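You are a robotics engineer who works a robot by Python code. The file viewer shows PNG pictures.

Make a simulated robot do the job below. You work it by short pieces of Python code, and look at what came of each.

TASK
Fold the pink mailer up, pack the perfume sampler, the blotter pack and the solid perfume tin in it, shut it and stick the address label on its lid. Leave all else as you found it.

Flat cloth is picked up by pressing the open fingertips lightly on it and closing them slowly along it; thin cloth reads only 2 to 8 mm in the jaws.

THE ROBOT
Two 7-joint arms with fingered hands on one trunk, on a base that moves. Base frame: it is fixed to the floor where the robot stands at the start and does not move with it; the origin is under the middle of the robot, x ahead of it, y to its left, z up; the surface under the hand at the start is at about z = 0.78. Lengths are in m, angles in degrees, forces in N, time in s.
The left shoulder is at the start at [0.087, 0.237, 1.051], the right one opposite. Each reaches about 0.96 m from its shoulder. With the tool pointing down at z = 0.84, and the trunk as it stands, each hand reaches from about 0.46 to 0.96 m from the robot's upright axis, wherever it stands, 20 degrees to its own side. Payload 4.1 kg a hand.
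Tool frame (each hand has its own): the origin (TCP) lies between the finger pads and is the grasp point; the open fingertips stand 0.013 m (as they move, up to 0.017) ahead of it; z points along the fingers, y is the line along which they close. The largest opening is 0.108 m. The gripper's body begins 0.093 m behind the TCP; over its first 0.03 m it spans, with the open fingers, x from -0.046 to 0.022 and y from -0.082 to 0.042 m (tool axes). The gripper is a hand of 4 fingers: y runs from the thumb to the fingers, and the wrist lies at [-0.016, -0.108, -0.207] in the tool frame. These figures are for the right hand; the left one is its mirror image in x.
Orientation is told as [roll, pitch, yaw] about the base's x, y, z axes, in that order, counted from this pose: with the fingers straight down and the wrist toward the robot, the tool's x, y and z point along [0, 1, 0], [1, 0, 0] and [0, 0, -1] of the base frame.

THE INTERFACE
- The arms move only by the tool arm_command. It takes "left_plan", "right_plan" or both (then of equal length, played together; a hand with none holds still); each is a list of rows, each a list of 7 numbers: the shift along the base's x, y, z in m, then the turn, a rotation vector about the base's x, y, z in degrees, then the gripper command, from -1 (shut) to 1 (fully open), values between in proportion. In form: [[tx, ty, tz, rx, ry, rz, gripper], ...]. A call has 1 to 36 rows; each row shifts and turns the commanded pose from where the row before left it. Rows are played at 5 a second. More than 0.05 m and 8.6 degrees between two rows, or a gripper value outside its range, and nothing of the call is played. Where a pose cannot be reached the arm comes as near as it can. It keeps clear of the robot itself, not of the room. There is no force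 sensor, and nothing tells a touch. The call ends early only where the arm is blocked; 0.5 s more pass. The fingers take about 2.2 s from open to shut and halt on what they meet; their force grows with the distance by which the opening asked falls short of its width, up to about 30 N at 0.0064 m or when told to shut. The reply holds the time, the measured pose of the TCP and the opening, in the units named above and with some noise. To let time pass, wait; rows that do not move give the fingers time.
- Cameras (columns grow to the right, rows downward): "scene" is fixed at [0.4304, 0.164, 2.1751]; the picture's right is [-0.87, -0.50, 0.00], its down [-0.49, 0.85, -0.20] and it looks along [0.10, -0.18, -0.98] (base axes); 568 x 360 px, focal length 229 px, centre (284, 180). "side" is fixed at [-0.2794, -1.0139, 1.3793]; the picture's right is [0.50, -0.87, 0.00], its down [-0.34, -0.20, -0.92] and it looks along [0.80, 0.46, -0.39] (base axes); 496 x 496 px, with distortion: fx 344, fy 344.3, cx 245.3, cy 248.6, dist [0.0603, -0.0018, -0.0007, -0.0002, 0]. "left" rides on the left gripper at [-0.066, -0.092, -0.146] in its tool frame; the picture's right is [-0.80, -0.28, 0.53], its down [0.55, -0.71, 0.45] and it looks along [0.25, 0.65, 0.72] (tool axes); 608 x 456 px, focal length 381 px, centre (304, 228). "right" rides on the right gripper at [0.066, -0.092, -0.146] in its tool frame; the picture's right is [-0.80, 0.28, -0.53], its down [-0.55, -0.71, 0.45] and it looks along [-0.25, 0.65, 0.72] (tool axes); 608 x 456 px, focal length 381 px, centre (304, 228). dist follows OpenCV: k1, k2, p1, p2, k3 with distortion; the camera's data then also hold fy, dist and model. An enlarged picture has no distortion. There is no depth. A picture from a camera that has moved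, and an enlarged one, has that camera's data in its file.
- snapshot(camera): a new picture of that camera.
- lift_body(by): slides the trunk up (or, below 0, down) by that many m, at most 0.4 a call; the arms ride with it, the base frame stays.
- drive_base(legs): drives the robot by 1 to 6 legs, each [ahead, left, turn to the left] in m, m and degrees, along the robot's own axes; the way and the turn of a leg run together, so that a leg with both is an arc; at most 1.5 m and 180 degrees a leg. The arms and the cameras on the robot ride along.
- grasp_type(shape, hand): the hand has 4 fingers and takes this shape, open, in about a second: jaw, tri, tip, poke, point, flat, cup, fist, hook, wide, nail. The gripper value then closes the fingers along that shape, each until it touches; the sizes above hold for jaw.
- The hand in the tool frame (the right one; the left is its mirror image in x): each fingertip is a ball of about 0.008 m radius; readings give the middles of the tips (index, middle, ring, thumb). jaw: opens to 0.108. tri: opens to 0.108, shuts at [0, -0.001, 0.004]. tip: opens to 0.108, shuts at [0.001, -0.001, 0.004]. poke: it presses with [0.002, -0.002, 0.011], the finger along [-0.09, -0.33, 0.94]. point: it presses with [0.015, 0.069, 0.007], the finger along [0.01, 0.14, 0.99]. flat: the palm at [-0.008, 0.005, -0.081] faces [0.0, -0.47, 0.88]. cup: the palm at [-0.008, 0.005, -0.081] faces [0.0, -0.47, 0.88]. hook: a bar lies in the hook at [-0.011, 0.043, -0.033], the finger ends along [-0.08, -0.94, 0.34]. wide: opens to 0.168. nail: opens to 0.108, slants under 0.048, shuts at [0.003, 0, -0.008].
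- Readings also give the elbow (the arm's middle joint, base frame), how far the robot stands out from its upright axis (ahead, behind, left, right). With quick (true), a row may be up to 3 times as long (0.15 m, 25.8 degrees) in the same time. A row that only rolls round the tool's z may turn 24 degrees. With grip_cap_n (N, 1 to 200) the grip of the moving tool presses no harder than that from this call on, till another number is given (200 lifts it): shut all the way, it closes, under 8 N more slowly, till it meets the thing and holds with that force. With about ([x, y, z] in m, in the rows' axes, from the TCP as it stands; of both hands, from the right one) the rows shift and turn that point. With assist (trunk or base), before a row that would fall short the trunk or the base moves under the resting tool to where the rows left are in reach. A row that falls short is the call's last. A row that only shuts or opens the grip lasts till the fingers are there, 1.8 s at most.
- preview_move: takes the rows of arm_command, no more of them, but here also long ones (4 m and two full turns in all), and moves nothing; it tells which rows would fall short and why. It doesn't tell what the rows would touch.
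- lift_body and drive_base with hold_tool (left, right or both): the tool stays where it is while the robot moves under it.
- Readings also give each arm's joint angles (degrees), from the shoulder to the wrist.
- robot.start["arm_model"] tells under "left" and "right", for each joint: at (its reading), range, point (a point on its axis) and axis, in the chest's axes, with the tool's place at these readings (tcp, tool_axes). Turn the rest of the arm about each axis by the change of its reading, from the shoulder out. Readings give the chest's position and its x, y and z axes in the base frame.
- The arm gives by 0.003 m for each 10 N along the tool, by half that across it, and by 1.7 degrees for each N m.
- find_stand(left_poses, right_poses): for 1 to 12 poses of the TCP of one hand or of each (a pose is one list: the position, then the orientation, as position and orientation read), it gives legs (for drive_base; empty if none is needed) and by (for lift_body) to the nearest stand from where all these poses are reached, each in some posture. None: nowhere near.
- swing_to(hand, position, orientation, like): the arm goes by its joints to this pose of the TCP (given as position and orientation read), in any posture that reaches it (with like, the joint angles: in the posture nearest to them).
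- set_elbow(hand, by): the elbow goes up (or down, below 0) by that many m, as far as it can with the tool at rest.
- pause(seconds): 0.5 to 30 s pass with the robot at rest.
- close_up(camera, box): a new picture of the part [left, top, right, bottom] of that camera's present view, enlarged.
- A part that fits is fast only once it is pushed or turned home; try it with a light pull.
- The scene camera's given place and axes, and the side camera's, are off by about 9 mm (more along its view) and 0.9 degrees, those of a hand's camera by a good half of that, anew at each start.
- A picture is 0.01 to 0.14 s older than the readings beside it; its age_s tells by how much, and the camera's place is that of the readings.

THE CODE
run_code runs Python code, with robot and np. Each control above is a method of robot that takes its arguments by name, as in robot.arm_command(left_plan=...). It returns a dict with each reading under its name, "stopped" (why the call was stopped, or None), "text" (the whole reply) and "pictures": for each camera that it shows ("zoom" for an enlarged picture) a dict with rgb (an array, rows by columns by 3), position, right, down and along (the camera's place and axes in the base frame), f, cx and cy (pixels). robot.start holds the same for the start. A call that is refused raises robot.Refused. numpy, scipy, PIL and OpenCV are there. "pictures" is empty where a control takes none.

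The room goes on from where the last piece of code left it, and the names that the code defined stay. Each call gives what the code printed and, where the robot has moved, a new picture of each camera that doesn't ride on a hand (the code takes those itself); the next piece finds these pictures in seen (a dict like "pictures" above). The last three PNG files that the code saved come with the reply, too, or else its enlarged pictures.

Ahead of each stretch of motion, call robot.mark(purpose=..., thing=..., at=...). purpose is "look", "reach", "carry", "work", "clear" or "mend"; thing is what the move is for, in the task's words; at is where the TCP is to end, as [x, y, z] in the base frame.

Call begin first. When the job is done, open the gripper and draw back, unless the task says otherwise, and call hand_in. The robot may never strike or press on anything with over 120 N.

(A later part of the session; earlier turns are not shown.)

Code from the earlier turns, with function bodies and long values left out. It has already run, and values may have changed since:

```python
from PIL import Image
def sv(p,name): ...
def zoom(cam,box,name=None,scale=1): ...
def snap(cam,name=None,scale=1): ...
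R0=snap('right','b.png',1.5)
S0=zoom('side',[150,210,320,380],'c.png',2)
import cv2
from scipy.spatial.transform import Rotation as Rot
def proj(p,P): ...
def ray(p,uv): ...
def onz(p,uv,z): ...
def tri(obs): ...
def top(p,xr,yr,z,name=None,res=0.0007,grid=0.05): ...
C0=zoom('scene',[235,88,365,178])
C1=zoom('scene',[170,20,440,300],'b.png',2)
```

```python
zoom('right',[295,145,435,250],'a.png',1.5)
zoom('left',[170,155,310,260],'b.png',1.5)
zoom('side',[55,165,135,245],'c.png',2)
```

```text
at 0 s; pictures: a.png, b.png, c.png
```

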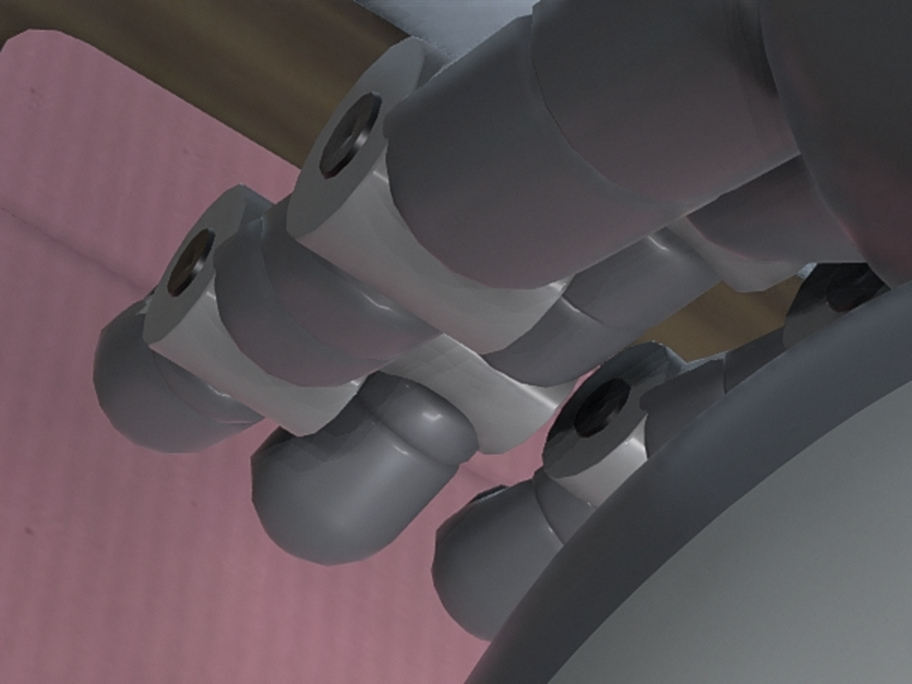

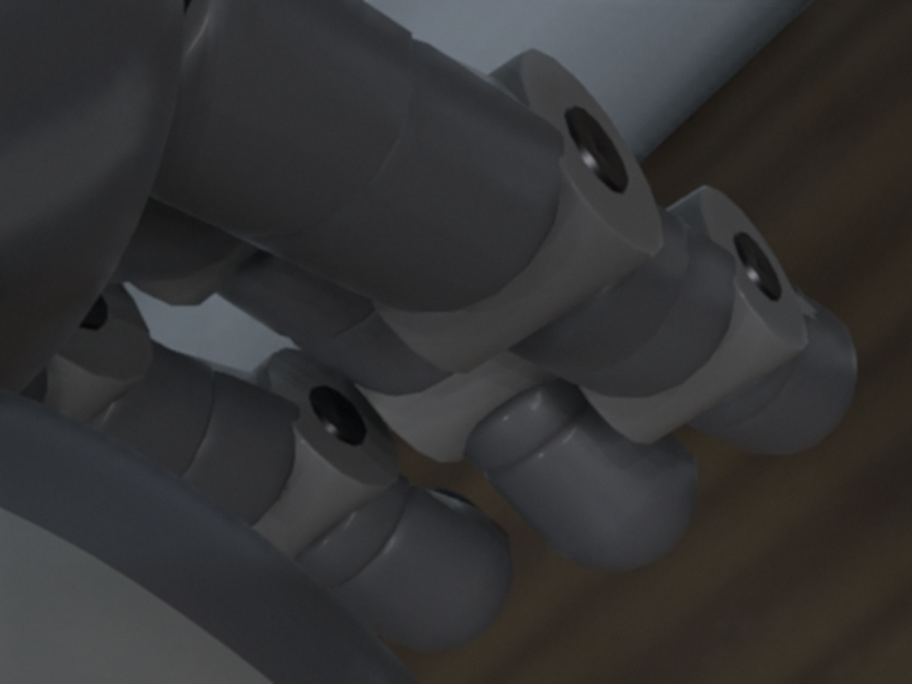

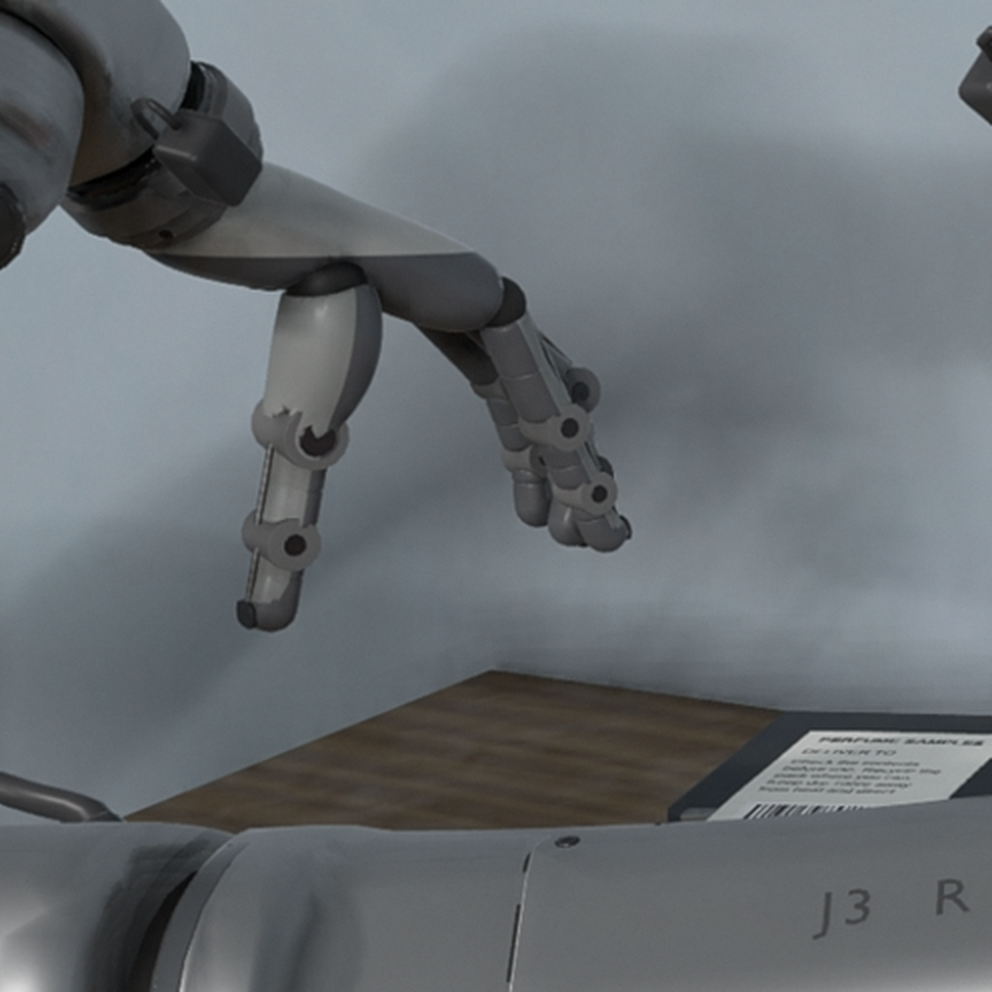

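```python
R0M=np.array([[0,1,0],[1,0,0],[0,0,-1]],float).T
def ori2R(o): return Rot.from_euler('xyz',o,degrees=True).as_matrix()@R0M
def R2ori(R): return Rot.from_matrix(R@R0M.T).as_euler('xyz',degrees=True)
AM=robot.start['arm_model']
def fk(h,q,full=False):
    m=AM[h]; R=np.eye(3); t=np.zeros(3); pts=[];axs=[]
    for i in range(7):
        a=np.array(m['axis'][i]);a=a/np.linalg.norm(a); p=np.array(m['point'][i])
        pts.append(R@p+t); axs.append(R@a)
        Ri=Rot.from_rotvec(a*np.radians(q[i]-m['at'][i])).as_matrix()
        t=t+R@(p-Ri@p); R=R@Ri
    P=R@np.array(m['tcp'])+t; Rt=R@np.array(m['tool_axes']).T
    return (P,Rt,np.array(pts),np.array(axs)) if full else (P,Rt)
def ik(h,P,Rt,q0,iters=120):
    q=np.array(q0,float); rg=np.array(AM[h]['range']); mid=rg.mean(1); half=(rg[:,1]-rg[:,0])/2
    for it in range(iters):
        p,R,pts,axs=fk(h,q,True)
        e=np.r_[P-p,0.3*Rot.from_matrix(Rt@R.T).as_rotvec()]
        J=np.vstack([np.cross(axs,p-pts).T,0.3*axs.T])
        Ji=J.T@np.linalg.inv(J@J.T+1e-4*np.eye(6))
        x=(q-mid)/half
        g=-0.15*x**5*(it<iters-15)
        dq=Ji@e+(np.eye(7)-Ji@J)@g
        n=np.abs(dq).max()
        if n>0.25: dq*=0.25/n
        q=np.clip(q+np.degrees(dq),rg[:,0]+1,rg[:,1]-1)
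        if n<2e-4 : break
    p,R=fk(h,q)
    return q,np.linalg.norm(P-p),np.degrees(np.linalg.norm(Rot.from_matrix(Rt@R.T).as_rotvec())),np.min(np.minimum(q-rg[:,0],rg[:,1]-q))
s=robot.start
print(np.array(s['chest axes']).T@fk('left',s['left_joint angles'])[0]+s['chest position'],s['left_position'])
print(np.array(s['chest axes']).T@fk('right',s['right_joint angles'])[0]+s['chest position'],s['right_position'])
RZ=zoom('right',[0,130,430,456]); 
top(RZ,(0.48,0.98),(-0.60,-0.13),0.783,'a.png',res=0.0005,grid=0)
S1=zoom('side',[155,215,315,375])
top(S1,(0.42,1.02),(-0.75,-0.13),0.783,'b.png',res=0.0005,grid=0)
```

```text
[0.6253 0.2771 0.9448] [0.6284, 0.2755, 0.945]
[ 0.5732 -0.2702  1.012 ] [0.5767, -0.2704, 1.0103]
at 0 s; pictures: a.png, b.png
```

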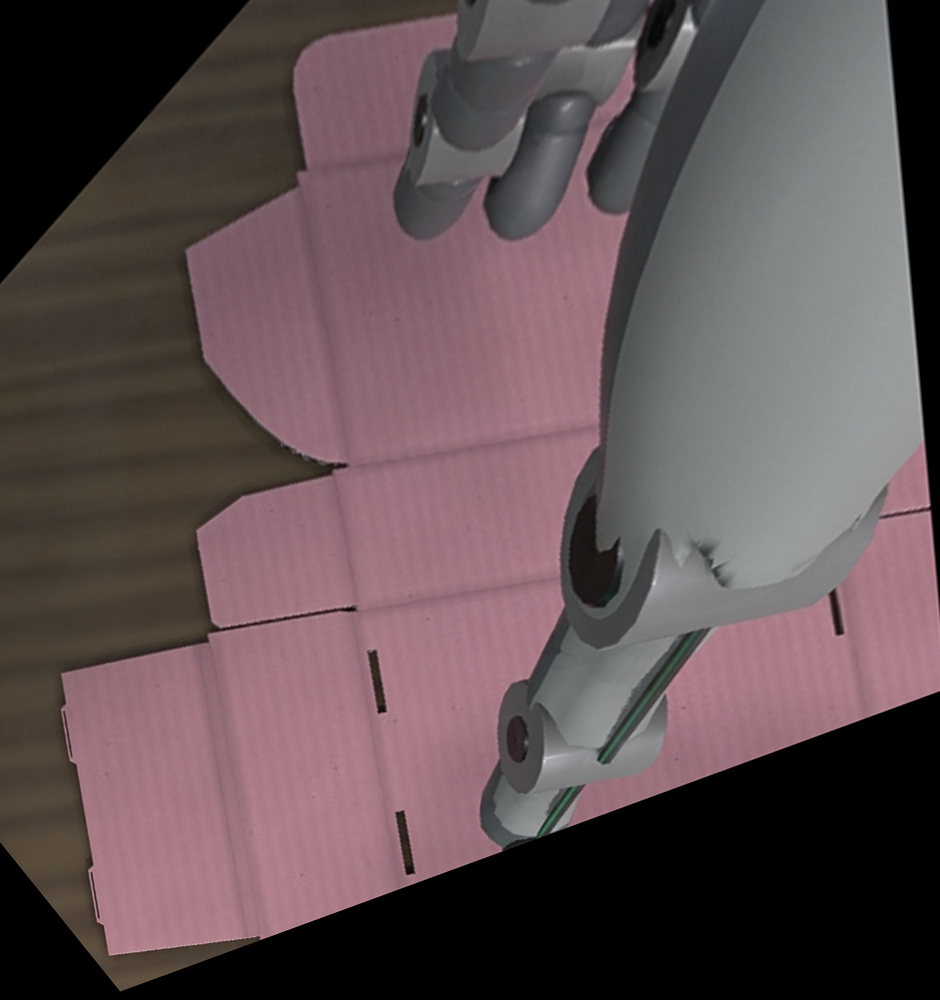

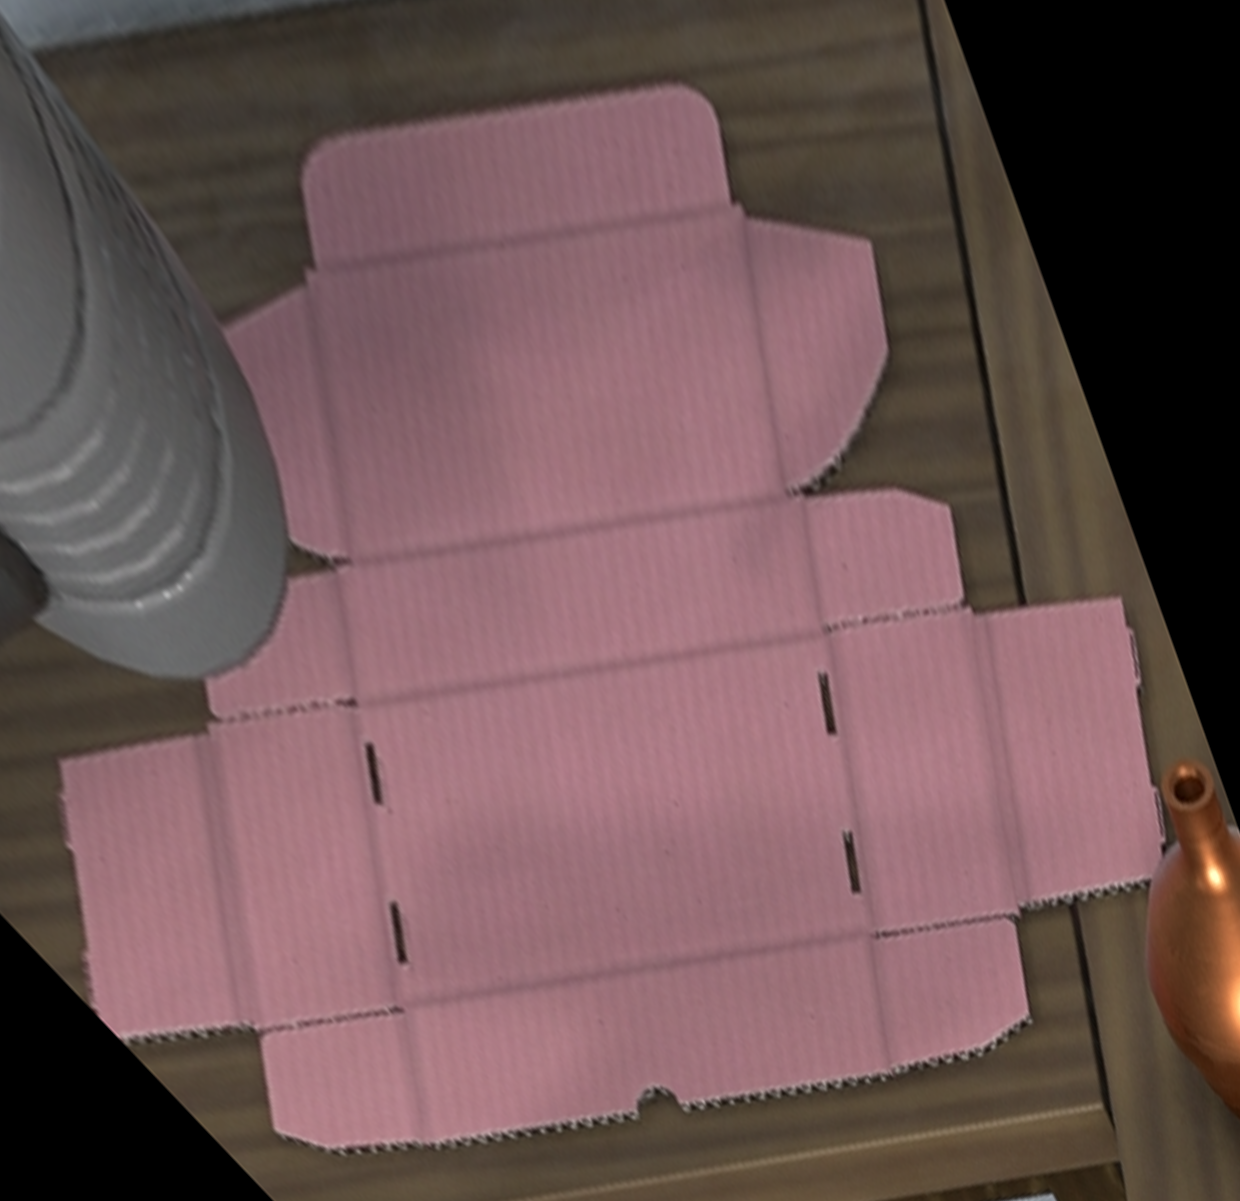

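```python
QS={'left':s['left_joint angles'],'right':s['right_joint angles']}
poses=[('left',(0,0.03,0.015),(0,0,-90)),('left',(0,0.03,0.015),(0,0,-60)),('right',(-0.125,-0.03,0.01),(0,-10,0)),('right',(0.335,0,0.01),(0,0,0)),('right',(0.335,0,0.01),(0,15,0)),
('right',(0.05,0,0.28),(0,0,0)),('left',(0,0.25,0.01),(0,0,-90)),('right',(0,-0.25,0.01),(0,0,90)),('right',(0,-0.03,0.015),(0,0,90)),('left',(0,0.12,0.04),(0,0,-90)),('right',(0,-0.12,0.04),(0,0,90)),('left',(0,0.12,0.04),(0,0,0)),('right',(0,-0.12,0.04),(0,0,0))]
for ub in (0.58,0.64):
  for vb in (-0.12,-0.2):
    for dz in (0.0,0.12,0.25):
        out=[]
        for h,P,o in poses:
            q,ep,er,mg=ik(h,np.array([ub+P[0],vb+P[1],0.78+P[2]-1.0417-dz]),ori2R(o),QS[h])
            out.append('%3d%s'%(mg,'!' if ep>0.003 or er>1 else ' '))
        print(ub,vb,dz,' '.join(out))
```

```text
0.58 -0.12 0.0  42   33    1!   1!   1!  40   32    1!   1!  35    1!  20   28 
0.58 -0.12 0.12  48   41    2    1!   1!  42   39    1!   1!  40    1!  27   29 
0.58 -0.12 0.25  40   41    1!   1!   1!  40   53    1!   1!  52    1!  32   14 
0.58 -0.2 0.0  43   42    1!   1!   1!  41   33    1!   1!  41    1!  29   31 
0.58 -0.2 0.12  38   39    1    1!   1!  40   40    1!   1!  46    1!  27   33 
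0.58 -0.2 0.25  30   32    1!   1!   1!  38   54    1!   1!  43    1!  31   19 
0.64 -0.12 0.0  48   45   10    1!   1!  42   44    1!   1!  47    1!  31   40 
0.64 -0.12 0.12  43   46    5    1!   1!  50   49    1!   1!  51    1!  32   35 
0.64 -0.12 0.25  34   38    1!   1!   1!  50   53    1!   1!  46    1!  39   21 
0.64 -0.2 0.0  38   42    8    1!   1!  35   47    1!   1!  48    1!  34   41 
0.64 -0.2 0.12  33   36    4    1!   1!  44   51    1!   1!  46    1!  32   40 
0.64 -0.2 0.25  22   28    1!   1!   1!  50   49    1!   1!  38    1!  33   27
at 0 s; pictures: none, as the robot has not moved
```

```python
seedsR={'A':s['right_joint angles'],'B':[50.8,57.3,-25.5,124,55,-101,56]}
q,ep,er,mg=ik('right',np.array([0.6213,-0.2761,-0.0941]),ori2R([0,0,0]),seedsR['B']);print(q,ep,er,mg)
for h,P,o in poses:
  if h=='right':
    for k,sd in seedsR.items():
        q,ep,er,mg=ik(h,np.array([0.6+P[0],-0.15+P[1],0.78+P[2]-1.0417-0.05]),ori2R(o),sd)
        print(P,o,k,np.round(q),round(ep,4),round(er,1),round(mg), fk(h,q,True)[2][3])
import inspect
for n in ['arm_command','preview_move','find_stand','swing_to','drive_base','grasp_type','mark']:
    try: print(n,inspect.signature(getattr(robot,n)))
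    except Exception as e: print(n,e)
```

```text
[ 76.1811  78.5482 -65.0448 125.7998  65.6354 -73.8155  69.513 ] 3.959968017732647e-08 1.010709820548783e-05 18.20021279912116
(-0.125, -0.03, 0.01) (0, -10, 0) A [  67.   64.  -79.  140. -152.   84.  -83.] 0.0 0.0 4 [ 0.3505 -0.5128 -0.0085]
(-0.125, -0.03, 0.01) (0, -10, 0) B [ 19.  42. -49. 143.  -0. -98.  65.] 0.0111 1.6 1 [ 0.2094 -0.4689 -0.2739]
(0.335, 0, 0.01) (0, 0, 0) A [  81.   14.   19.    4. -163.   47. -171.] 0.0857 26.1 1 [ 0.47   -0.2345 -0.0151]
(0.335, 0, 0.01) (0, 0, 0) B [ 82.   9. -93.   9.  94. -42.  22.] 0.0312 0.5 7 [ 0.458  -0.1662 -0.0567]
(0.335, 0, 0.01) (0, 15, 0) A [  81.   14.   48.   17. -163.   77. -170.] 0.2302 52.6 1 [ 0.4693 -0.2451 -0.0208]
(0.335, 0, 0.01) (0, 15, 0) B [ 83.   9. -84.   9.  93. -57.  18.] 0.0815 1.3 7 [ 0.4603 -0.1675 -0.0456]
(0.05, 0, 0.28) (0, 0, 0) A [ 107.   63.  -85.   94.  -97.   70. -122.] 0.0 0.0 45 [ 0.3636 -0.446   0.1842]
(0.05, 0, 0.28) (0, 0, 0) B [100.  64. -80. 118.  73. -76.  79.] 0.0 0.0 26 [ 0.367  -0.4613  0.1535]
(0, -0.25, 0.01) (0, 0, 90) A [  49.   49.  -24.   42.  -88.   96. -171.] 0.0773 107.0 1 [ 0.3511 -0.4792 -0.1212]
(0, -0.25, 0.01) (0, 0, 90) B [ 43.  67. -37.  87. 111. -80. -69.] 0.0 0.0 35 [ 0.2766 -0.5573 -0.0768]
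(0, -0.03, 0.015) (0, 0, 90) A [  48.   42.  -32.   73.  -89.   84. -171.] 0.0534 73.7 1 [ 0.3646 -0.4384 -0.1573]
(0, -0.03, 0.015) (0, 0, 90) B [ 51.  55. -48. 104.  98. -68. -40.] 0.0 0.0 40 [ 0.3436 -0.4979 -0.0981]
(0, -0.12, 0.04) (0, 0, 90) A [  46.   46.  -24.   67.  -89.   92. -171.] 0.0595 82.1 1 [ 0.349  -0.4656 -0.1474]
(0, -0.12, 0.04) (0, 0, 90) B [ 49.  63. -42. 101. 106. -74. -50.] 0.0 0.0 41 [ 0.3102 -0.5346 -0.0757]
(0, -0.12, 0.04) (0, 0, 0) A [  74.   74.  -80.  110. -123.   56. -114.] 0.0 0.0 34 [ 0.3133 -0.5429  0.0494]
(0, -0.12, 0.04) (0, 0, 0) B [ 46.  68. -58. 127.  38. -73.  73.] 0.0 0.0 17 [ 0.2815 -0.5555 -0.072 ]
arm_command (**given)
preview_move (**given)
find_stand (**given)
swing_to (**given)
drive_base (**given)
grasp_type (**given)
mark (**given)
at 0 s; pictures: none, as the robot has not moved
```

```python
BOX={'c':np.array([0.616,-0.438,0.78]),'yaw':9.3}
def Rz(a): return Rot.from_euler('z',a,degrees=True).as_matrix()
def b2w(P): return BOX['c']+np.asarray(P,float)@Rz(BOX['yaw']).T
def w2b(P): return (np.asarray(P,float)-BOX['c'])@Rz(BOX['yaw'])
def bR(o): return Rz(BOX['yaw'])@ori2R(o)
SEED={'left':[55,60,-45,115,70,-85,30],'right':[55,60,-45,115,70,-85,30]}
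def test(stand,poses,verbose=False):
    u,v,hd,dz=stand; c=b2w([u,v,0]); c[2]=1.0417+dz; Rc=Rz(BOX['yaw']+hd); out=[]
    for h,P,o in poses:
        q,ep,er,mg=ik(h,Rc.T@(b2w(P)-c),Rc.T@bR(o),SEED[h],80)
        el=w2b(Rc@fk(h,q,True)[2][3]+c)
        out.append('%3d%s/%2d'%(mg,'!' if ep>0.003 or er>1 else ' ',el[2]*100))
        if verbose: print(h,P,o,np.round(q),round(ep,3),el)
    return ' '.join(out)
poses=[('left',(0,0.03,0.015),(0,0,-90)),('right',(-0.125,-0.03,0.01),(0,-10,0)),('right',(0.335,0,0.01),(0,7,0)),
('right',(0.05,0,0.28),(0,0,0)),('left',(0,0.25,0.01),(10,0,-90)),('left',(0,0.25,0.01),(0,-10,-90)),('right',(0,-0.25,0.01),(0,-10,90)),('right',(0,-0.03,0.015),(0,0,90)),('left',(0,0.12,0.04),(0,0,-90)),('right',(0,-0.12,0.04),(0,0,90)),('left',(0,0.12,0.04),(0,0,0)),('right',(0,-0.12,0.04),(0,0,0))]
for u in (-0.54,-0.62):
  for v in (0.15,0.25):
    for hd in (0,-12):
      for dz in (0.0,0.12):
        print(u,v,hd,dz,'\t',test((u,v,hd,dz),poses))
r=robot.preview_move(right_plan=[[0,0,-0.1,0,0,0,1]]);print(r)
```

```text
-0.54 0.15 0 0.0 	  37 /17   1!/-11  41 /21  18 /44  17 /17  25 /14  31 /17  25 /19  28 /19  29 /21  16 /31   4 /23
-0.54 0.15 0 0.12 	  44 /21   1 / 6  19 /30  12 /48  24 /22  32 /20  35 /24  30 /24  34 /23  33 /27  21 /25  12 /24
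-0.54 0.15 -12 0.0 	  26 /17   1!/-1  28!/25  28 /45   8 /18  16 /16  29 /17  35 /18  18 /19  38 /21   7 /31  12 /22
-0.54 0.15 -12 0.12 	  33 /21   7 / 6  28!/31  22 /48  16 /24  23 /23  32 /23  41 /23  23 /23  43 /26  15 /25  20 /22
-0.54 0.25 0 0.0 	  38 /19   1!/14  43 /21  18 /41  21 /16  26 /13  22 /20  30 /20  37 /19  36 /22  28 /32   9 /24
-0.54 0.25 0 0.12 	  33 /23   1 /19  22 /29  11 /45  28 /20  34 /19  25 /26  35 /26  43 /23  42 /28  22 /27  16 /28
-0.54 0.25 -12 0.0 	  38 /17   1!/ 8  27!/25  27 /42  11 /16  17 /14  20 /20  39 /19  26 /19  34 /22  19 /33  16 /21
-0.54 0.25 -12 0.12 	  45 /21   5 /14  27!/30  20 /45  19 /21  24 /20  23 /26  45 /25  32 /22  39 /27  18 /28  23 /24
-0.62 0.15 0 0.0 	  46 /18   1!/10  27!/24  33 /43  33 /17  43 /14  26 /18  42 /19  46 /19  37 /21  30 /28  18 /22
-0.62 0.15 0 0.12 	  41 /23   9 /11  27!/30  27 /46  40 /23  50 /20  30 /24  48 /24  51 /24  43 /26  28 /24  25 /24
-0.62 0.15 -12 0.0 	  41 /18   4 /14  27!/23  38 /42  24 /19  32 /15  24 /19  40 /19  34 /19  35 /21  20 /28  28 /21
-0.62 0.15 -12 0.12 	  48 /22  17 /10  27!/29  39 /46  30 /24  39 /21  26 /25  45 /24  39 /24  40 /26  25 /25  35 /23
-0.62 0.25 0 0.0 	  33 /20   1!/15  27!/24  33 /40  37 /17  44 /14  16 /21  38 /20  46 /20  31 /22  31 /28  22 /22
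-0.62 0.25 0 0.12 	  28 /25   9 /18  27!/29  27 /44  44 /22  52 /20  18 /27  43 /25  41 /25  37 /28  29 /26  29 /26
-0.62 0.25 -12 0.0 	  50 /18   3 /14  27!/23  39 /40  26 /17  33 /14  11 /22  35 /20  42 /19  29 /22  28 /30  31 /21
-0.62 0.25 -12 0.12 	  44 /23  15 /14  27!/29  37 /43  33 /22  40 /20  12!/28  40 /25  47 /24  34 /28  24 /26  38 /23
{'stopped': None, 'text': 'every row is in reach\nright fingertips at the last pose, as now bent (base frame): [[0.637, -0.262, 0.908], [0.638, -0.281, 0.908], [0.638, -0.299, 0.912], [0.515, -0.278, 0.91]]', 'every row is in reach': '', 'right fingertips at the last pose, as now bent (base frame)': [[0.637, -0.262, 0.908], [0.638, -0.281, 0.908], [0.638, -0.299, 0.912], [0.515, -0.278, 0.91]], 'pictures': {}}
at 0 s; pictures: scene, side
```

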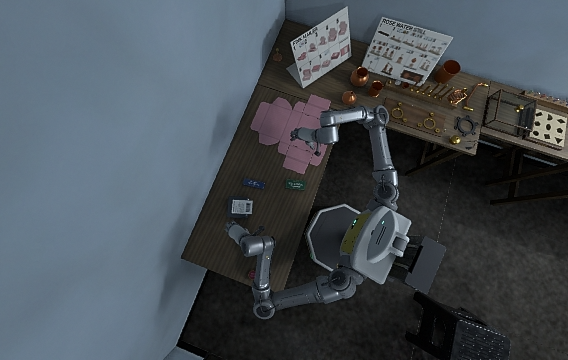

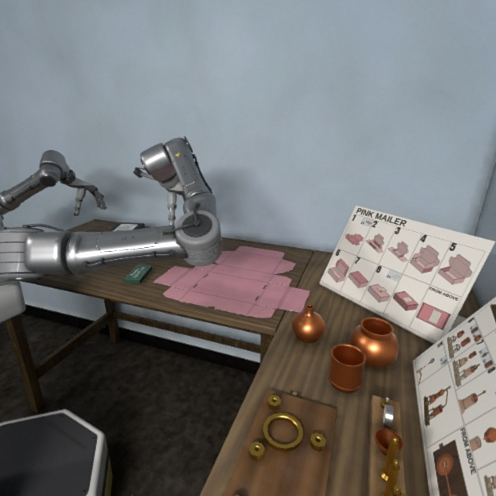

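```python
poses=[('right',(0,-0.03,0.015),(0,0,90)),('right',(0,-0.03,0.015),(0,0,60)),('left',(-0.125,0.04,0.01),(0,-10,0)),('left',(-0.125,0.04,0.01),(0,-30,0)),('left',(-0.06,0.04,0.06),(0,-30,-30)),('left',(0.335,0.03,0.01),(0,7,0)),('right',(0.335,0,0.01),(0,7,0)),
('left',(0,0.25,0.01),(0,-10,-90)),('right',(0,-0.25,0.01),(0,-10,90)),('left',(0,0.12,0.04),(0,0,-90)),('right',(0,-0.12,0.04),(0,0,90))]
for u in (-0.55,-0.62,-0.67):
  for v in (0.12,0.2):
    for hd in (0,10):
      for dz in (0.05,0.15):
        print(u,v,hd,dz,'\t',test((u,v,hd,dz),poses))
```

```text
-0.55 0.12 0 0.05 	  28 /21  18 /19   5 /26  16 /-6  13 / 0  12!/26  18 /27  30 /17  35 /19  30 /21  30 /23
-0.55 0.12 0 0.15 	  34 /25  25 /23  20 / 3  24 / 2  25 / 7  10!/30  27!/32  37 /22  38 /25  36 /24  35 /28
-0.55 0.12 10 0.05 	  20 /22  11 /21   5 /20  14 /-5  19 / 3   5!/25  49 /22  38 /16  36 /20  40 /21  24 /25
-0.55 0.12 10 0.15 	  27 /27  19 /26  19 / 5  21 / 3  30 / 8   4!/29  39 /27  46 /21  40 /26  46 /25  29 /31
-0.55 0.2 0 0.05 	  30 /22  19 /21  10 /29   8 /-4  23 / 2   6!/25  29 /25  29 /16  28 /21  36 /21  36 /24
-0.55 0.2 0 0.15 	  37 /26  26 /26  14 / 5  15 / 4  33 / 8   9!/30  27!/32  37 /21  30 /26  42 /24  41 /29
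-0.55 0.2 10 0.05 	  24 /24  13 /25  11 /26   6 /-3  28 / 5   2!/25  50 /22  39 /16  28 /21  42 /22  30 /26
-0.55 0.2 10 0.15 	  30 /29  20 /30  12 / 8  11 / 4  27 / 9   2!/30  43 /27  47 /21  31 /27  38 /25  35 /31
-0.62 0.12 0 0.05 	  43 /21  31 /19   6 /16  19 /-5  22 / 4  27!/27  27!/26  45 /17  31 /20  46 /21  41 /23
-0.62 0.12 0 0.15 	  50 /25  38 /24  18 / 7  25 / 3  33 / 9  25!/32  27!/31  51 /22  33 /25  52 /25  46 /27
-0.62 0.12 10 0.05 	  35 /21  24 /21  12 /18  17 /-3  29 / 6   9!/24  27!/27  44 /17  32 /20  46 /22  38 /24
-0.62 0.12 10 0.15 	  41 /26  31 /26  20 /10  22 / 5  36 /10   7!/29  27!/32  48 /22  35 /25  41 /26  43 /29
-0.62 0.2 0 0.05 	  43 /21  33 /21  11 /22  12 /-2  31 / 6  20!/26  27!/26  45 /16  23 /22  50 /21  37 /24
-0.62 0.2 0 0.15 	  47 /26  40 /25  16 /10  17 / 5  34 /10  19!/31  27!/31  53 /21  25 /27  46 /26  41 /28
-0.62 0.2 10 0.05 	  38 /22  26 /23  16 /23  10 / 0  30 / 9   3!/24  27!/27  49 /16  25 /22  37 /23  39 /25
-0.62 0.2 10 0.15 	  44 /27  33 /28  16 /14  12 / 7  27 /12   2!/29  27!/32  45 /22  27 /27  32 /27  44 /29
-0.67 0.12 0 0.05 	  43 /21  42 /20  12 /17  23 /-3  29 / 6  27!/25  27!/25  44 /17  27 /21  47 /22  38 /23
-0.67 0.12 0 0.15 	  47 /26  49 /24  21 /11  27 / 5  40 /10  26!/31  27!/30  47 /22  28 /26  50 /26  42 /28
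-0.67 0.12 10 0.05 	  46 /21  34 /21  18 /18  20 / 0  36 / 8  15!/25  27!/26  41 /18  29 /20  40 /23  40 /23
-0.67 0.12 10 0.15 	  50 /26  41 /26  25 /14  22 / 7  35 /12  12!/29  27!/31  43 /24  31 /26  35 /28  45 /28
-0.67 0.2 0 0.05 	  40 /22  44 /20  15 /20  16 / 0  38 / 8  24!/26  27!/25  48 /17  18 /23  46 /22  34 /24
-0.67 0.2 0 0.15 	  43 /26  51 /25  20 /14  18 / 7  34 /12  23!/31  27!/30  51 /22  16!/28  41 /27  37 /28
-0.67 0.2 10 0.05 	  42 /22  36 /22  21 /21  13 / 3  30 /10   5!/23  27!/26  44 /18  21 /22  30 /24  35 /24
-0.67 0.2 10 0.15 	  47 /27  43 /28  17 /18  13 /10  27 /14   4!/28  27!/31  38 /24  22 /28  25 /29  40 /29
at 0 s; pictures: none, as the robot has not moved
```

```python
from scipy.spatial.transform import Slerp
ST={'last':robot.start}
CMD={}
def upd(r,sync=()):
    if 'left_position' in r: ST['last']=r
    for h in sync:
        CMD[h]={'p':np.array(r[h+'_position'],float),'R':ori2R(r[h+'_orientation']),'g':CMD.get(h,{}).get('g',1.0)}
    return r
def meas(h):
    r=ST['last']; return np.array(r[h+'_position'],float),ori2R(r[h+'_orientation'])
def tips(h):
    p,R=meas(h); return p+np.array(ST['last'][h+'_fingertips'])@R.T
def rep(hs=('left','right')):
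    r=ST['last']; print('t',r['time'],'stopped',r['stopped'])
    for h in hs:
        p,R=meas(h)
        print(h,'box',w2b(p),'ori',np.round(R2ori(Rz(-BOX['yaw'])@R),1),'err mm',np.round((p-CMD[h]['p'])@Rz(BOX['yaw'])*1000,1),'w',r[h+'_grip_width'],'q',np.round(r[h+'_joint angles']),'elbow',np.round(w2b(r[h+'_elbow']),2))
upd(robot.start,('left','right'))
robot.mark(purpose='reach',thing='pink mailer',at=[0.6,-0.45,1.1])
r=upd(robot.lift_body(by=0.15),('left','right'))
r=upd(robot.drive_base(legs=[[-0.092,-0.387,11.7]]),('left','right'))
print(r['text']); rep()
```

```text
time: 5.3
left_position: [0.5059, 0.0051, 1.093]
left_orientation: [0.0, 0.0, 12.1]
left_grip_width: 0.1079
left_shape: jaw
left_fingertips: [[-0.0087, 0.0612, 0.0036], [0.0104, 0.0616, 0.0032], [0.0282, 0.0619, -0.0009], [0.0071, -0.0612, 0.0024]]
left_joint angles: [51.1, 57.3, -25.3, 124.0, 55.4, -101.6, 56.0]
left_elbow: [0.1717, 0.1768, 1.1049]
right_position: [0.5699, -0.5402, 1.1606]
right_orientation: [-0.1, 0.1, 12.2]
right_grip_width: 0.1076
right_shape: jaw
right_fingertips: [[0.0091, 0.0609, 0.004], [-0.01, 0.0621, 0.004], [-0.0287, 0.0619, -0.0002], [-0.0068, -0.0609, 0.0016]]
right_joint angles: [67.1, 73.2, -30.3, 109.5, -105.8, 94.3, -134.1]
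right_elbow: [0.3696, -0.8676, 1.2332]
trunk travel left (down, up): [-0.697, 0.243]
robot x, y, heading: [-0.0494, -0.3955, 12.2]
stands out: [0.711, 0.289, 0.592, 0.63]
chest position: [-0.0459, -0.3956, 1.1898]
chest axes: [[0.9774, 0.2112, -0.0038], [-0.2112, 0.9774, 0.0006], [0.0039, 0.0002, 1.0]]
t 5.3 stopped None
left box [-0.037   0.4551  0.313 ] ori [0.  0.  2.8] err mm [0. 0. 0.] w 0.1079 q [  51.   57.  -25.  124.   55. -102.   56.] elbow [-0.34  0.68  0.32]
right box [-0.062  -0.0934  0.3806] ori [-0.1  0.1  2.9] err mm [0. 0. 0.] w 0.1076 q [  67.   73.  -30.  110. -106.   94. -134.] elbow [-0.31 -0.38  0.45]
at 5 s; pictures: scene, side
```

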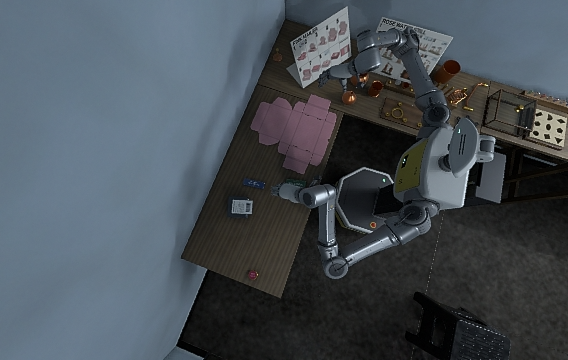

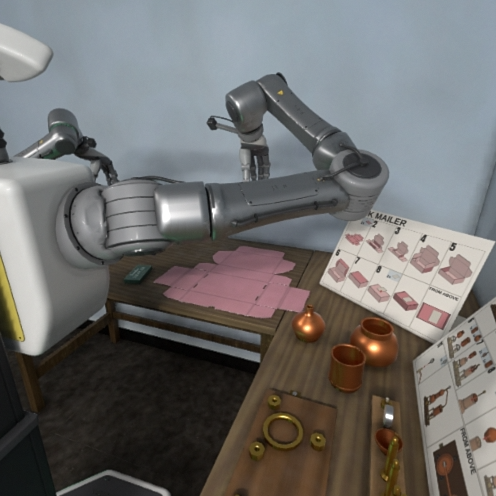

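```python
PICS={}
def grab(key,cam,box=None,name=None,scale=1):
    p=zoom(cam,box,name,scale) if box is not None else snap(cam,name,scale)
    p=dict(p); p['cam']=cam
    if cam in('left','right'): p['tcp']=meas(cam)
    PICS[key]=p; return p
grab('sc1','scene',[238,90,368,178]); grab('sd1','side',[155,205,315,365])
grab('l1','left',[0,0,608,456],'a.png',1.5); grab('r1','right',[0,0,608,456],'b.png',1.5)
grab('sc1b','scene',[205,170,325,290],'c.png',2)
```

```text
at 5 s; pictures: a.png, b.png, c.png
```

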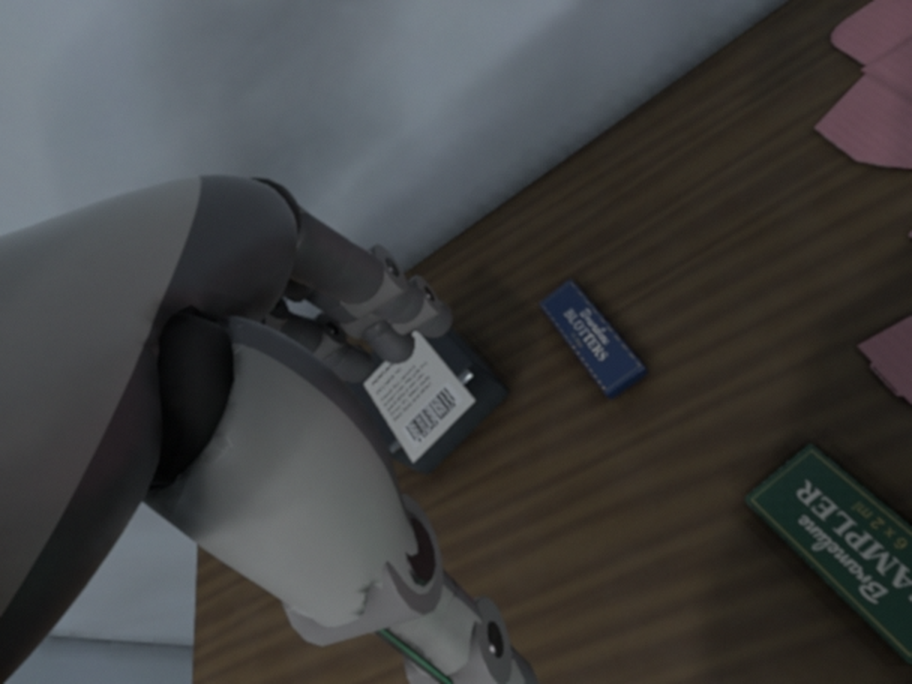

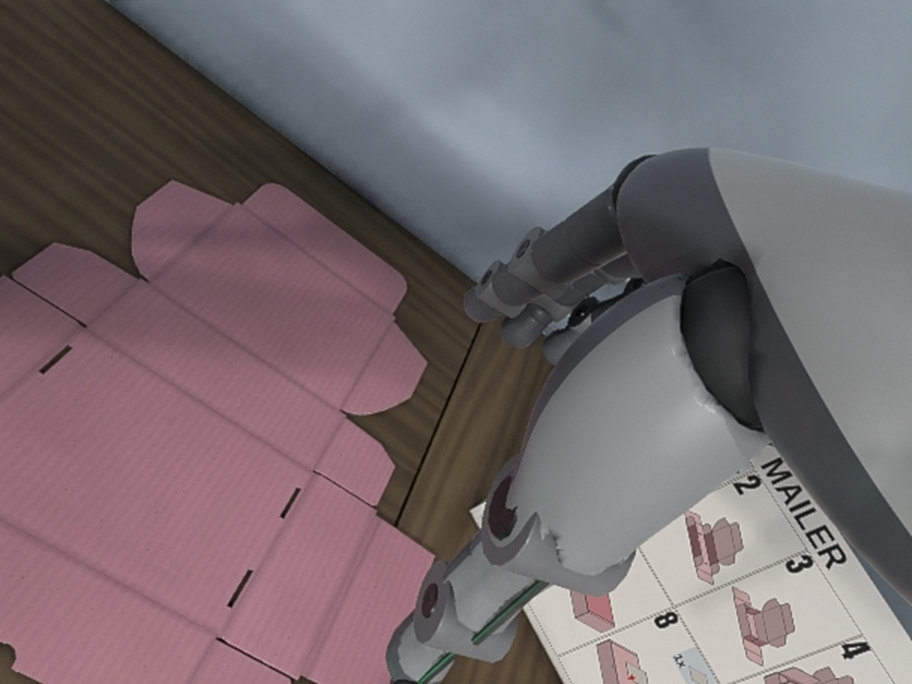

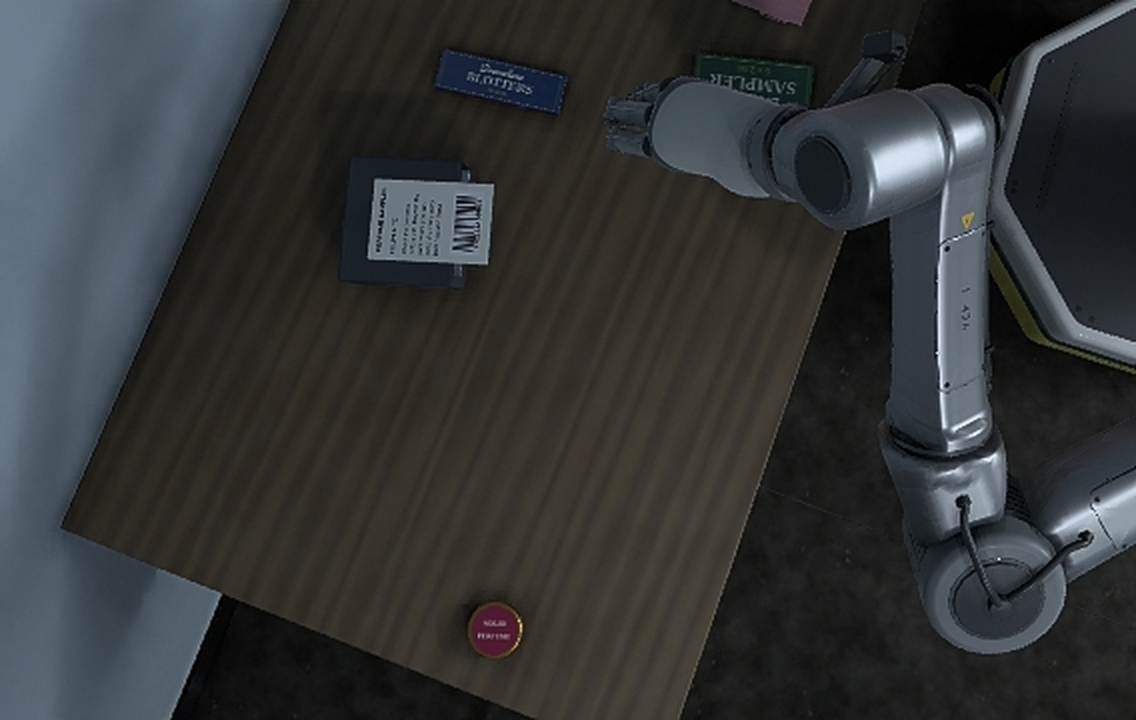

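```python
def chest():
    r=ST['last']; return np.array(r['chest position']),np.array(r['chest axes']).T
def ikw(h,P,R,seed=None):
    c,Rc=chest(); return ik(h,Rc.T@(P-c),Rc.T@R,seed if seed is not None else ST['last'][h+'_joint angles'])
P=b2w([0.0,-0.01,0.17]); R=bR([0,0,90])
q,ep,er,mg=ikw('right',P,R,SEED['right']); print(q,ep,er,mg)
robot.mark(purpose='reach',thing='pink mailer',at=list(map(float,b2w([0,-0.01,0.014]))))
r=upd(robot.swing_to(hand='right',position=list(map(float,P)),orientation=list(map(float,R2ori(R))),like=list(map(float,q))),('right',))
rep()
grab('r2','right',[0,0,608,456],'a.png',1.5)
```

```text
[ 58.8226  55.999  -47.5491  98.0899 102.6834 -71.1673 -39.7566] 3.416168473455251e-08 8.977015005880745e-06 43.83265103421731
t 11.3 stopped None
left box [-0.0367  0.4559  0.3128] ori [0.  0.  2.8] err mm [ 0.3  0.9 -0.2] w 0.1079 q [  51.   57.  -25.  124.   55. -102.   56.] elbow [-0.34  0.68  0.33]
right box [-0.0003 -0.0095  0.171 ] ori [ 0.   0.  89.8] err mm [0. 0. 0.] w 0.1077 q [ 57.  56. -46. 100. 101. -72. -39.] elbow [-0.26 -0.33  0.34]
at 11 s; pictures: scene, side, a.png
```

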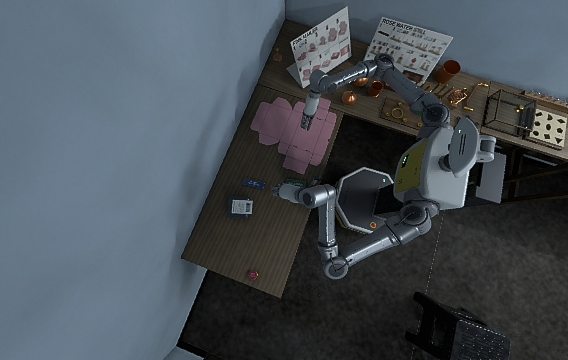

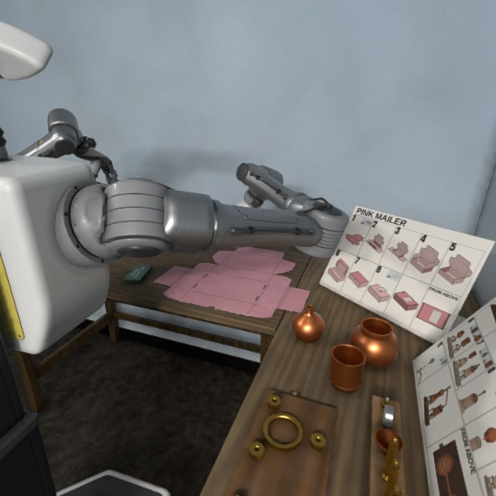

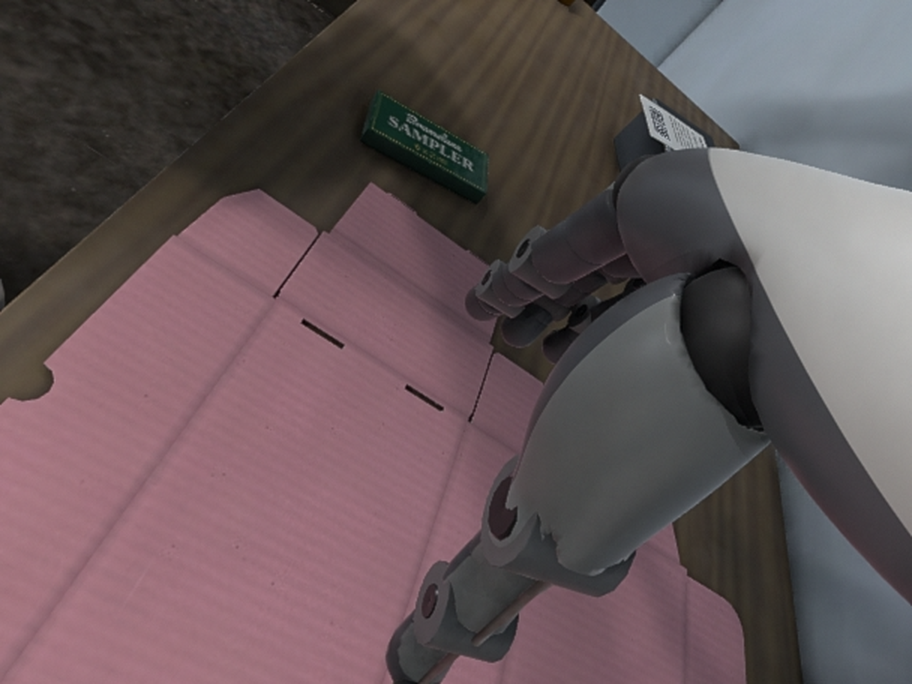

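```python
def topb(p,ur,vr,z,name=None,res=0.0005,grid=0.05,gain=1.0):
    xs=np.arange(ur[1],ur[0],-res); ys=np.arange(vr[1],vr[0],-res)
    X,Y=np.meshgrid(xs,ys,indexing='ij'); P=b2w(np.stack([X,Y,np.full_like(X,z)],-1))
    uv=proj(p,P).astype(np.float32)-0.5
    im=cv2.remap(np.asarray(p['rgb']).astype(np.uint8),uv[...,0],uv[...,1],cv2.INTER_CUBIC)
    im=np.ascontiguousarray(np.clip(im*gain,0,255).astype(np.uint8))
    if grid:
        ov=im.copy()
        for x in np.arange(np.ceil(ur[0]/grid)*grid,ur[1],grid):
            r=int(round((ur[1]-x)/res)); cv2.line(ov,(0,r),(im.shape[1],r),(255,255,0),1)
            for I in(im,ov): cv2.putText(I,'%.2f'%x,(2,r-2),0,0.4,(255,255,0),1)
        for y in np.arange(np.ceil(vr[0]/grid)*grid,vr[1],grid):
            c=int(round((vr[1]-y)/res)); cv2.line(ov,(c,0),(c,im.shape[0]),(255,255,0),1)
            for I in(im,ov): cv2.putText(I,'%.2f'%y,(c+2,12),0,0.4,(255,255,0),1)
        im=cv2.addWeighted(im,0.8,ov,0.2,0)
    if name: Image.fromarray(im).save(name)
    return im
topb(PICS['sc1'],(-0.2,0.4),(-0.3,0.3),0.003,'a.png',grid=0,gain=1.5)
topb(PICS['r1'],(-0.2,0.4),(-0.3,0.3),0.003,'b.png',grid=0)
topb(PICS['r2'],(-0.2,0.4),(-0.3,0.3),0.003,'c.png',grid=0)
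```

```text
at 11 s; pictures: a.png, b.png, c.png
```

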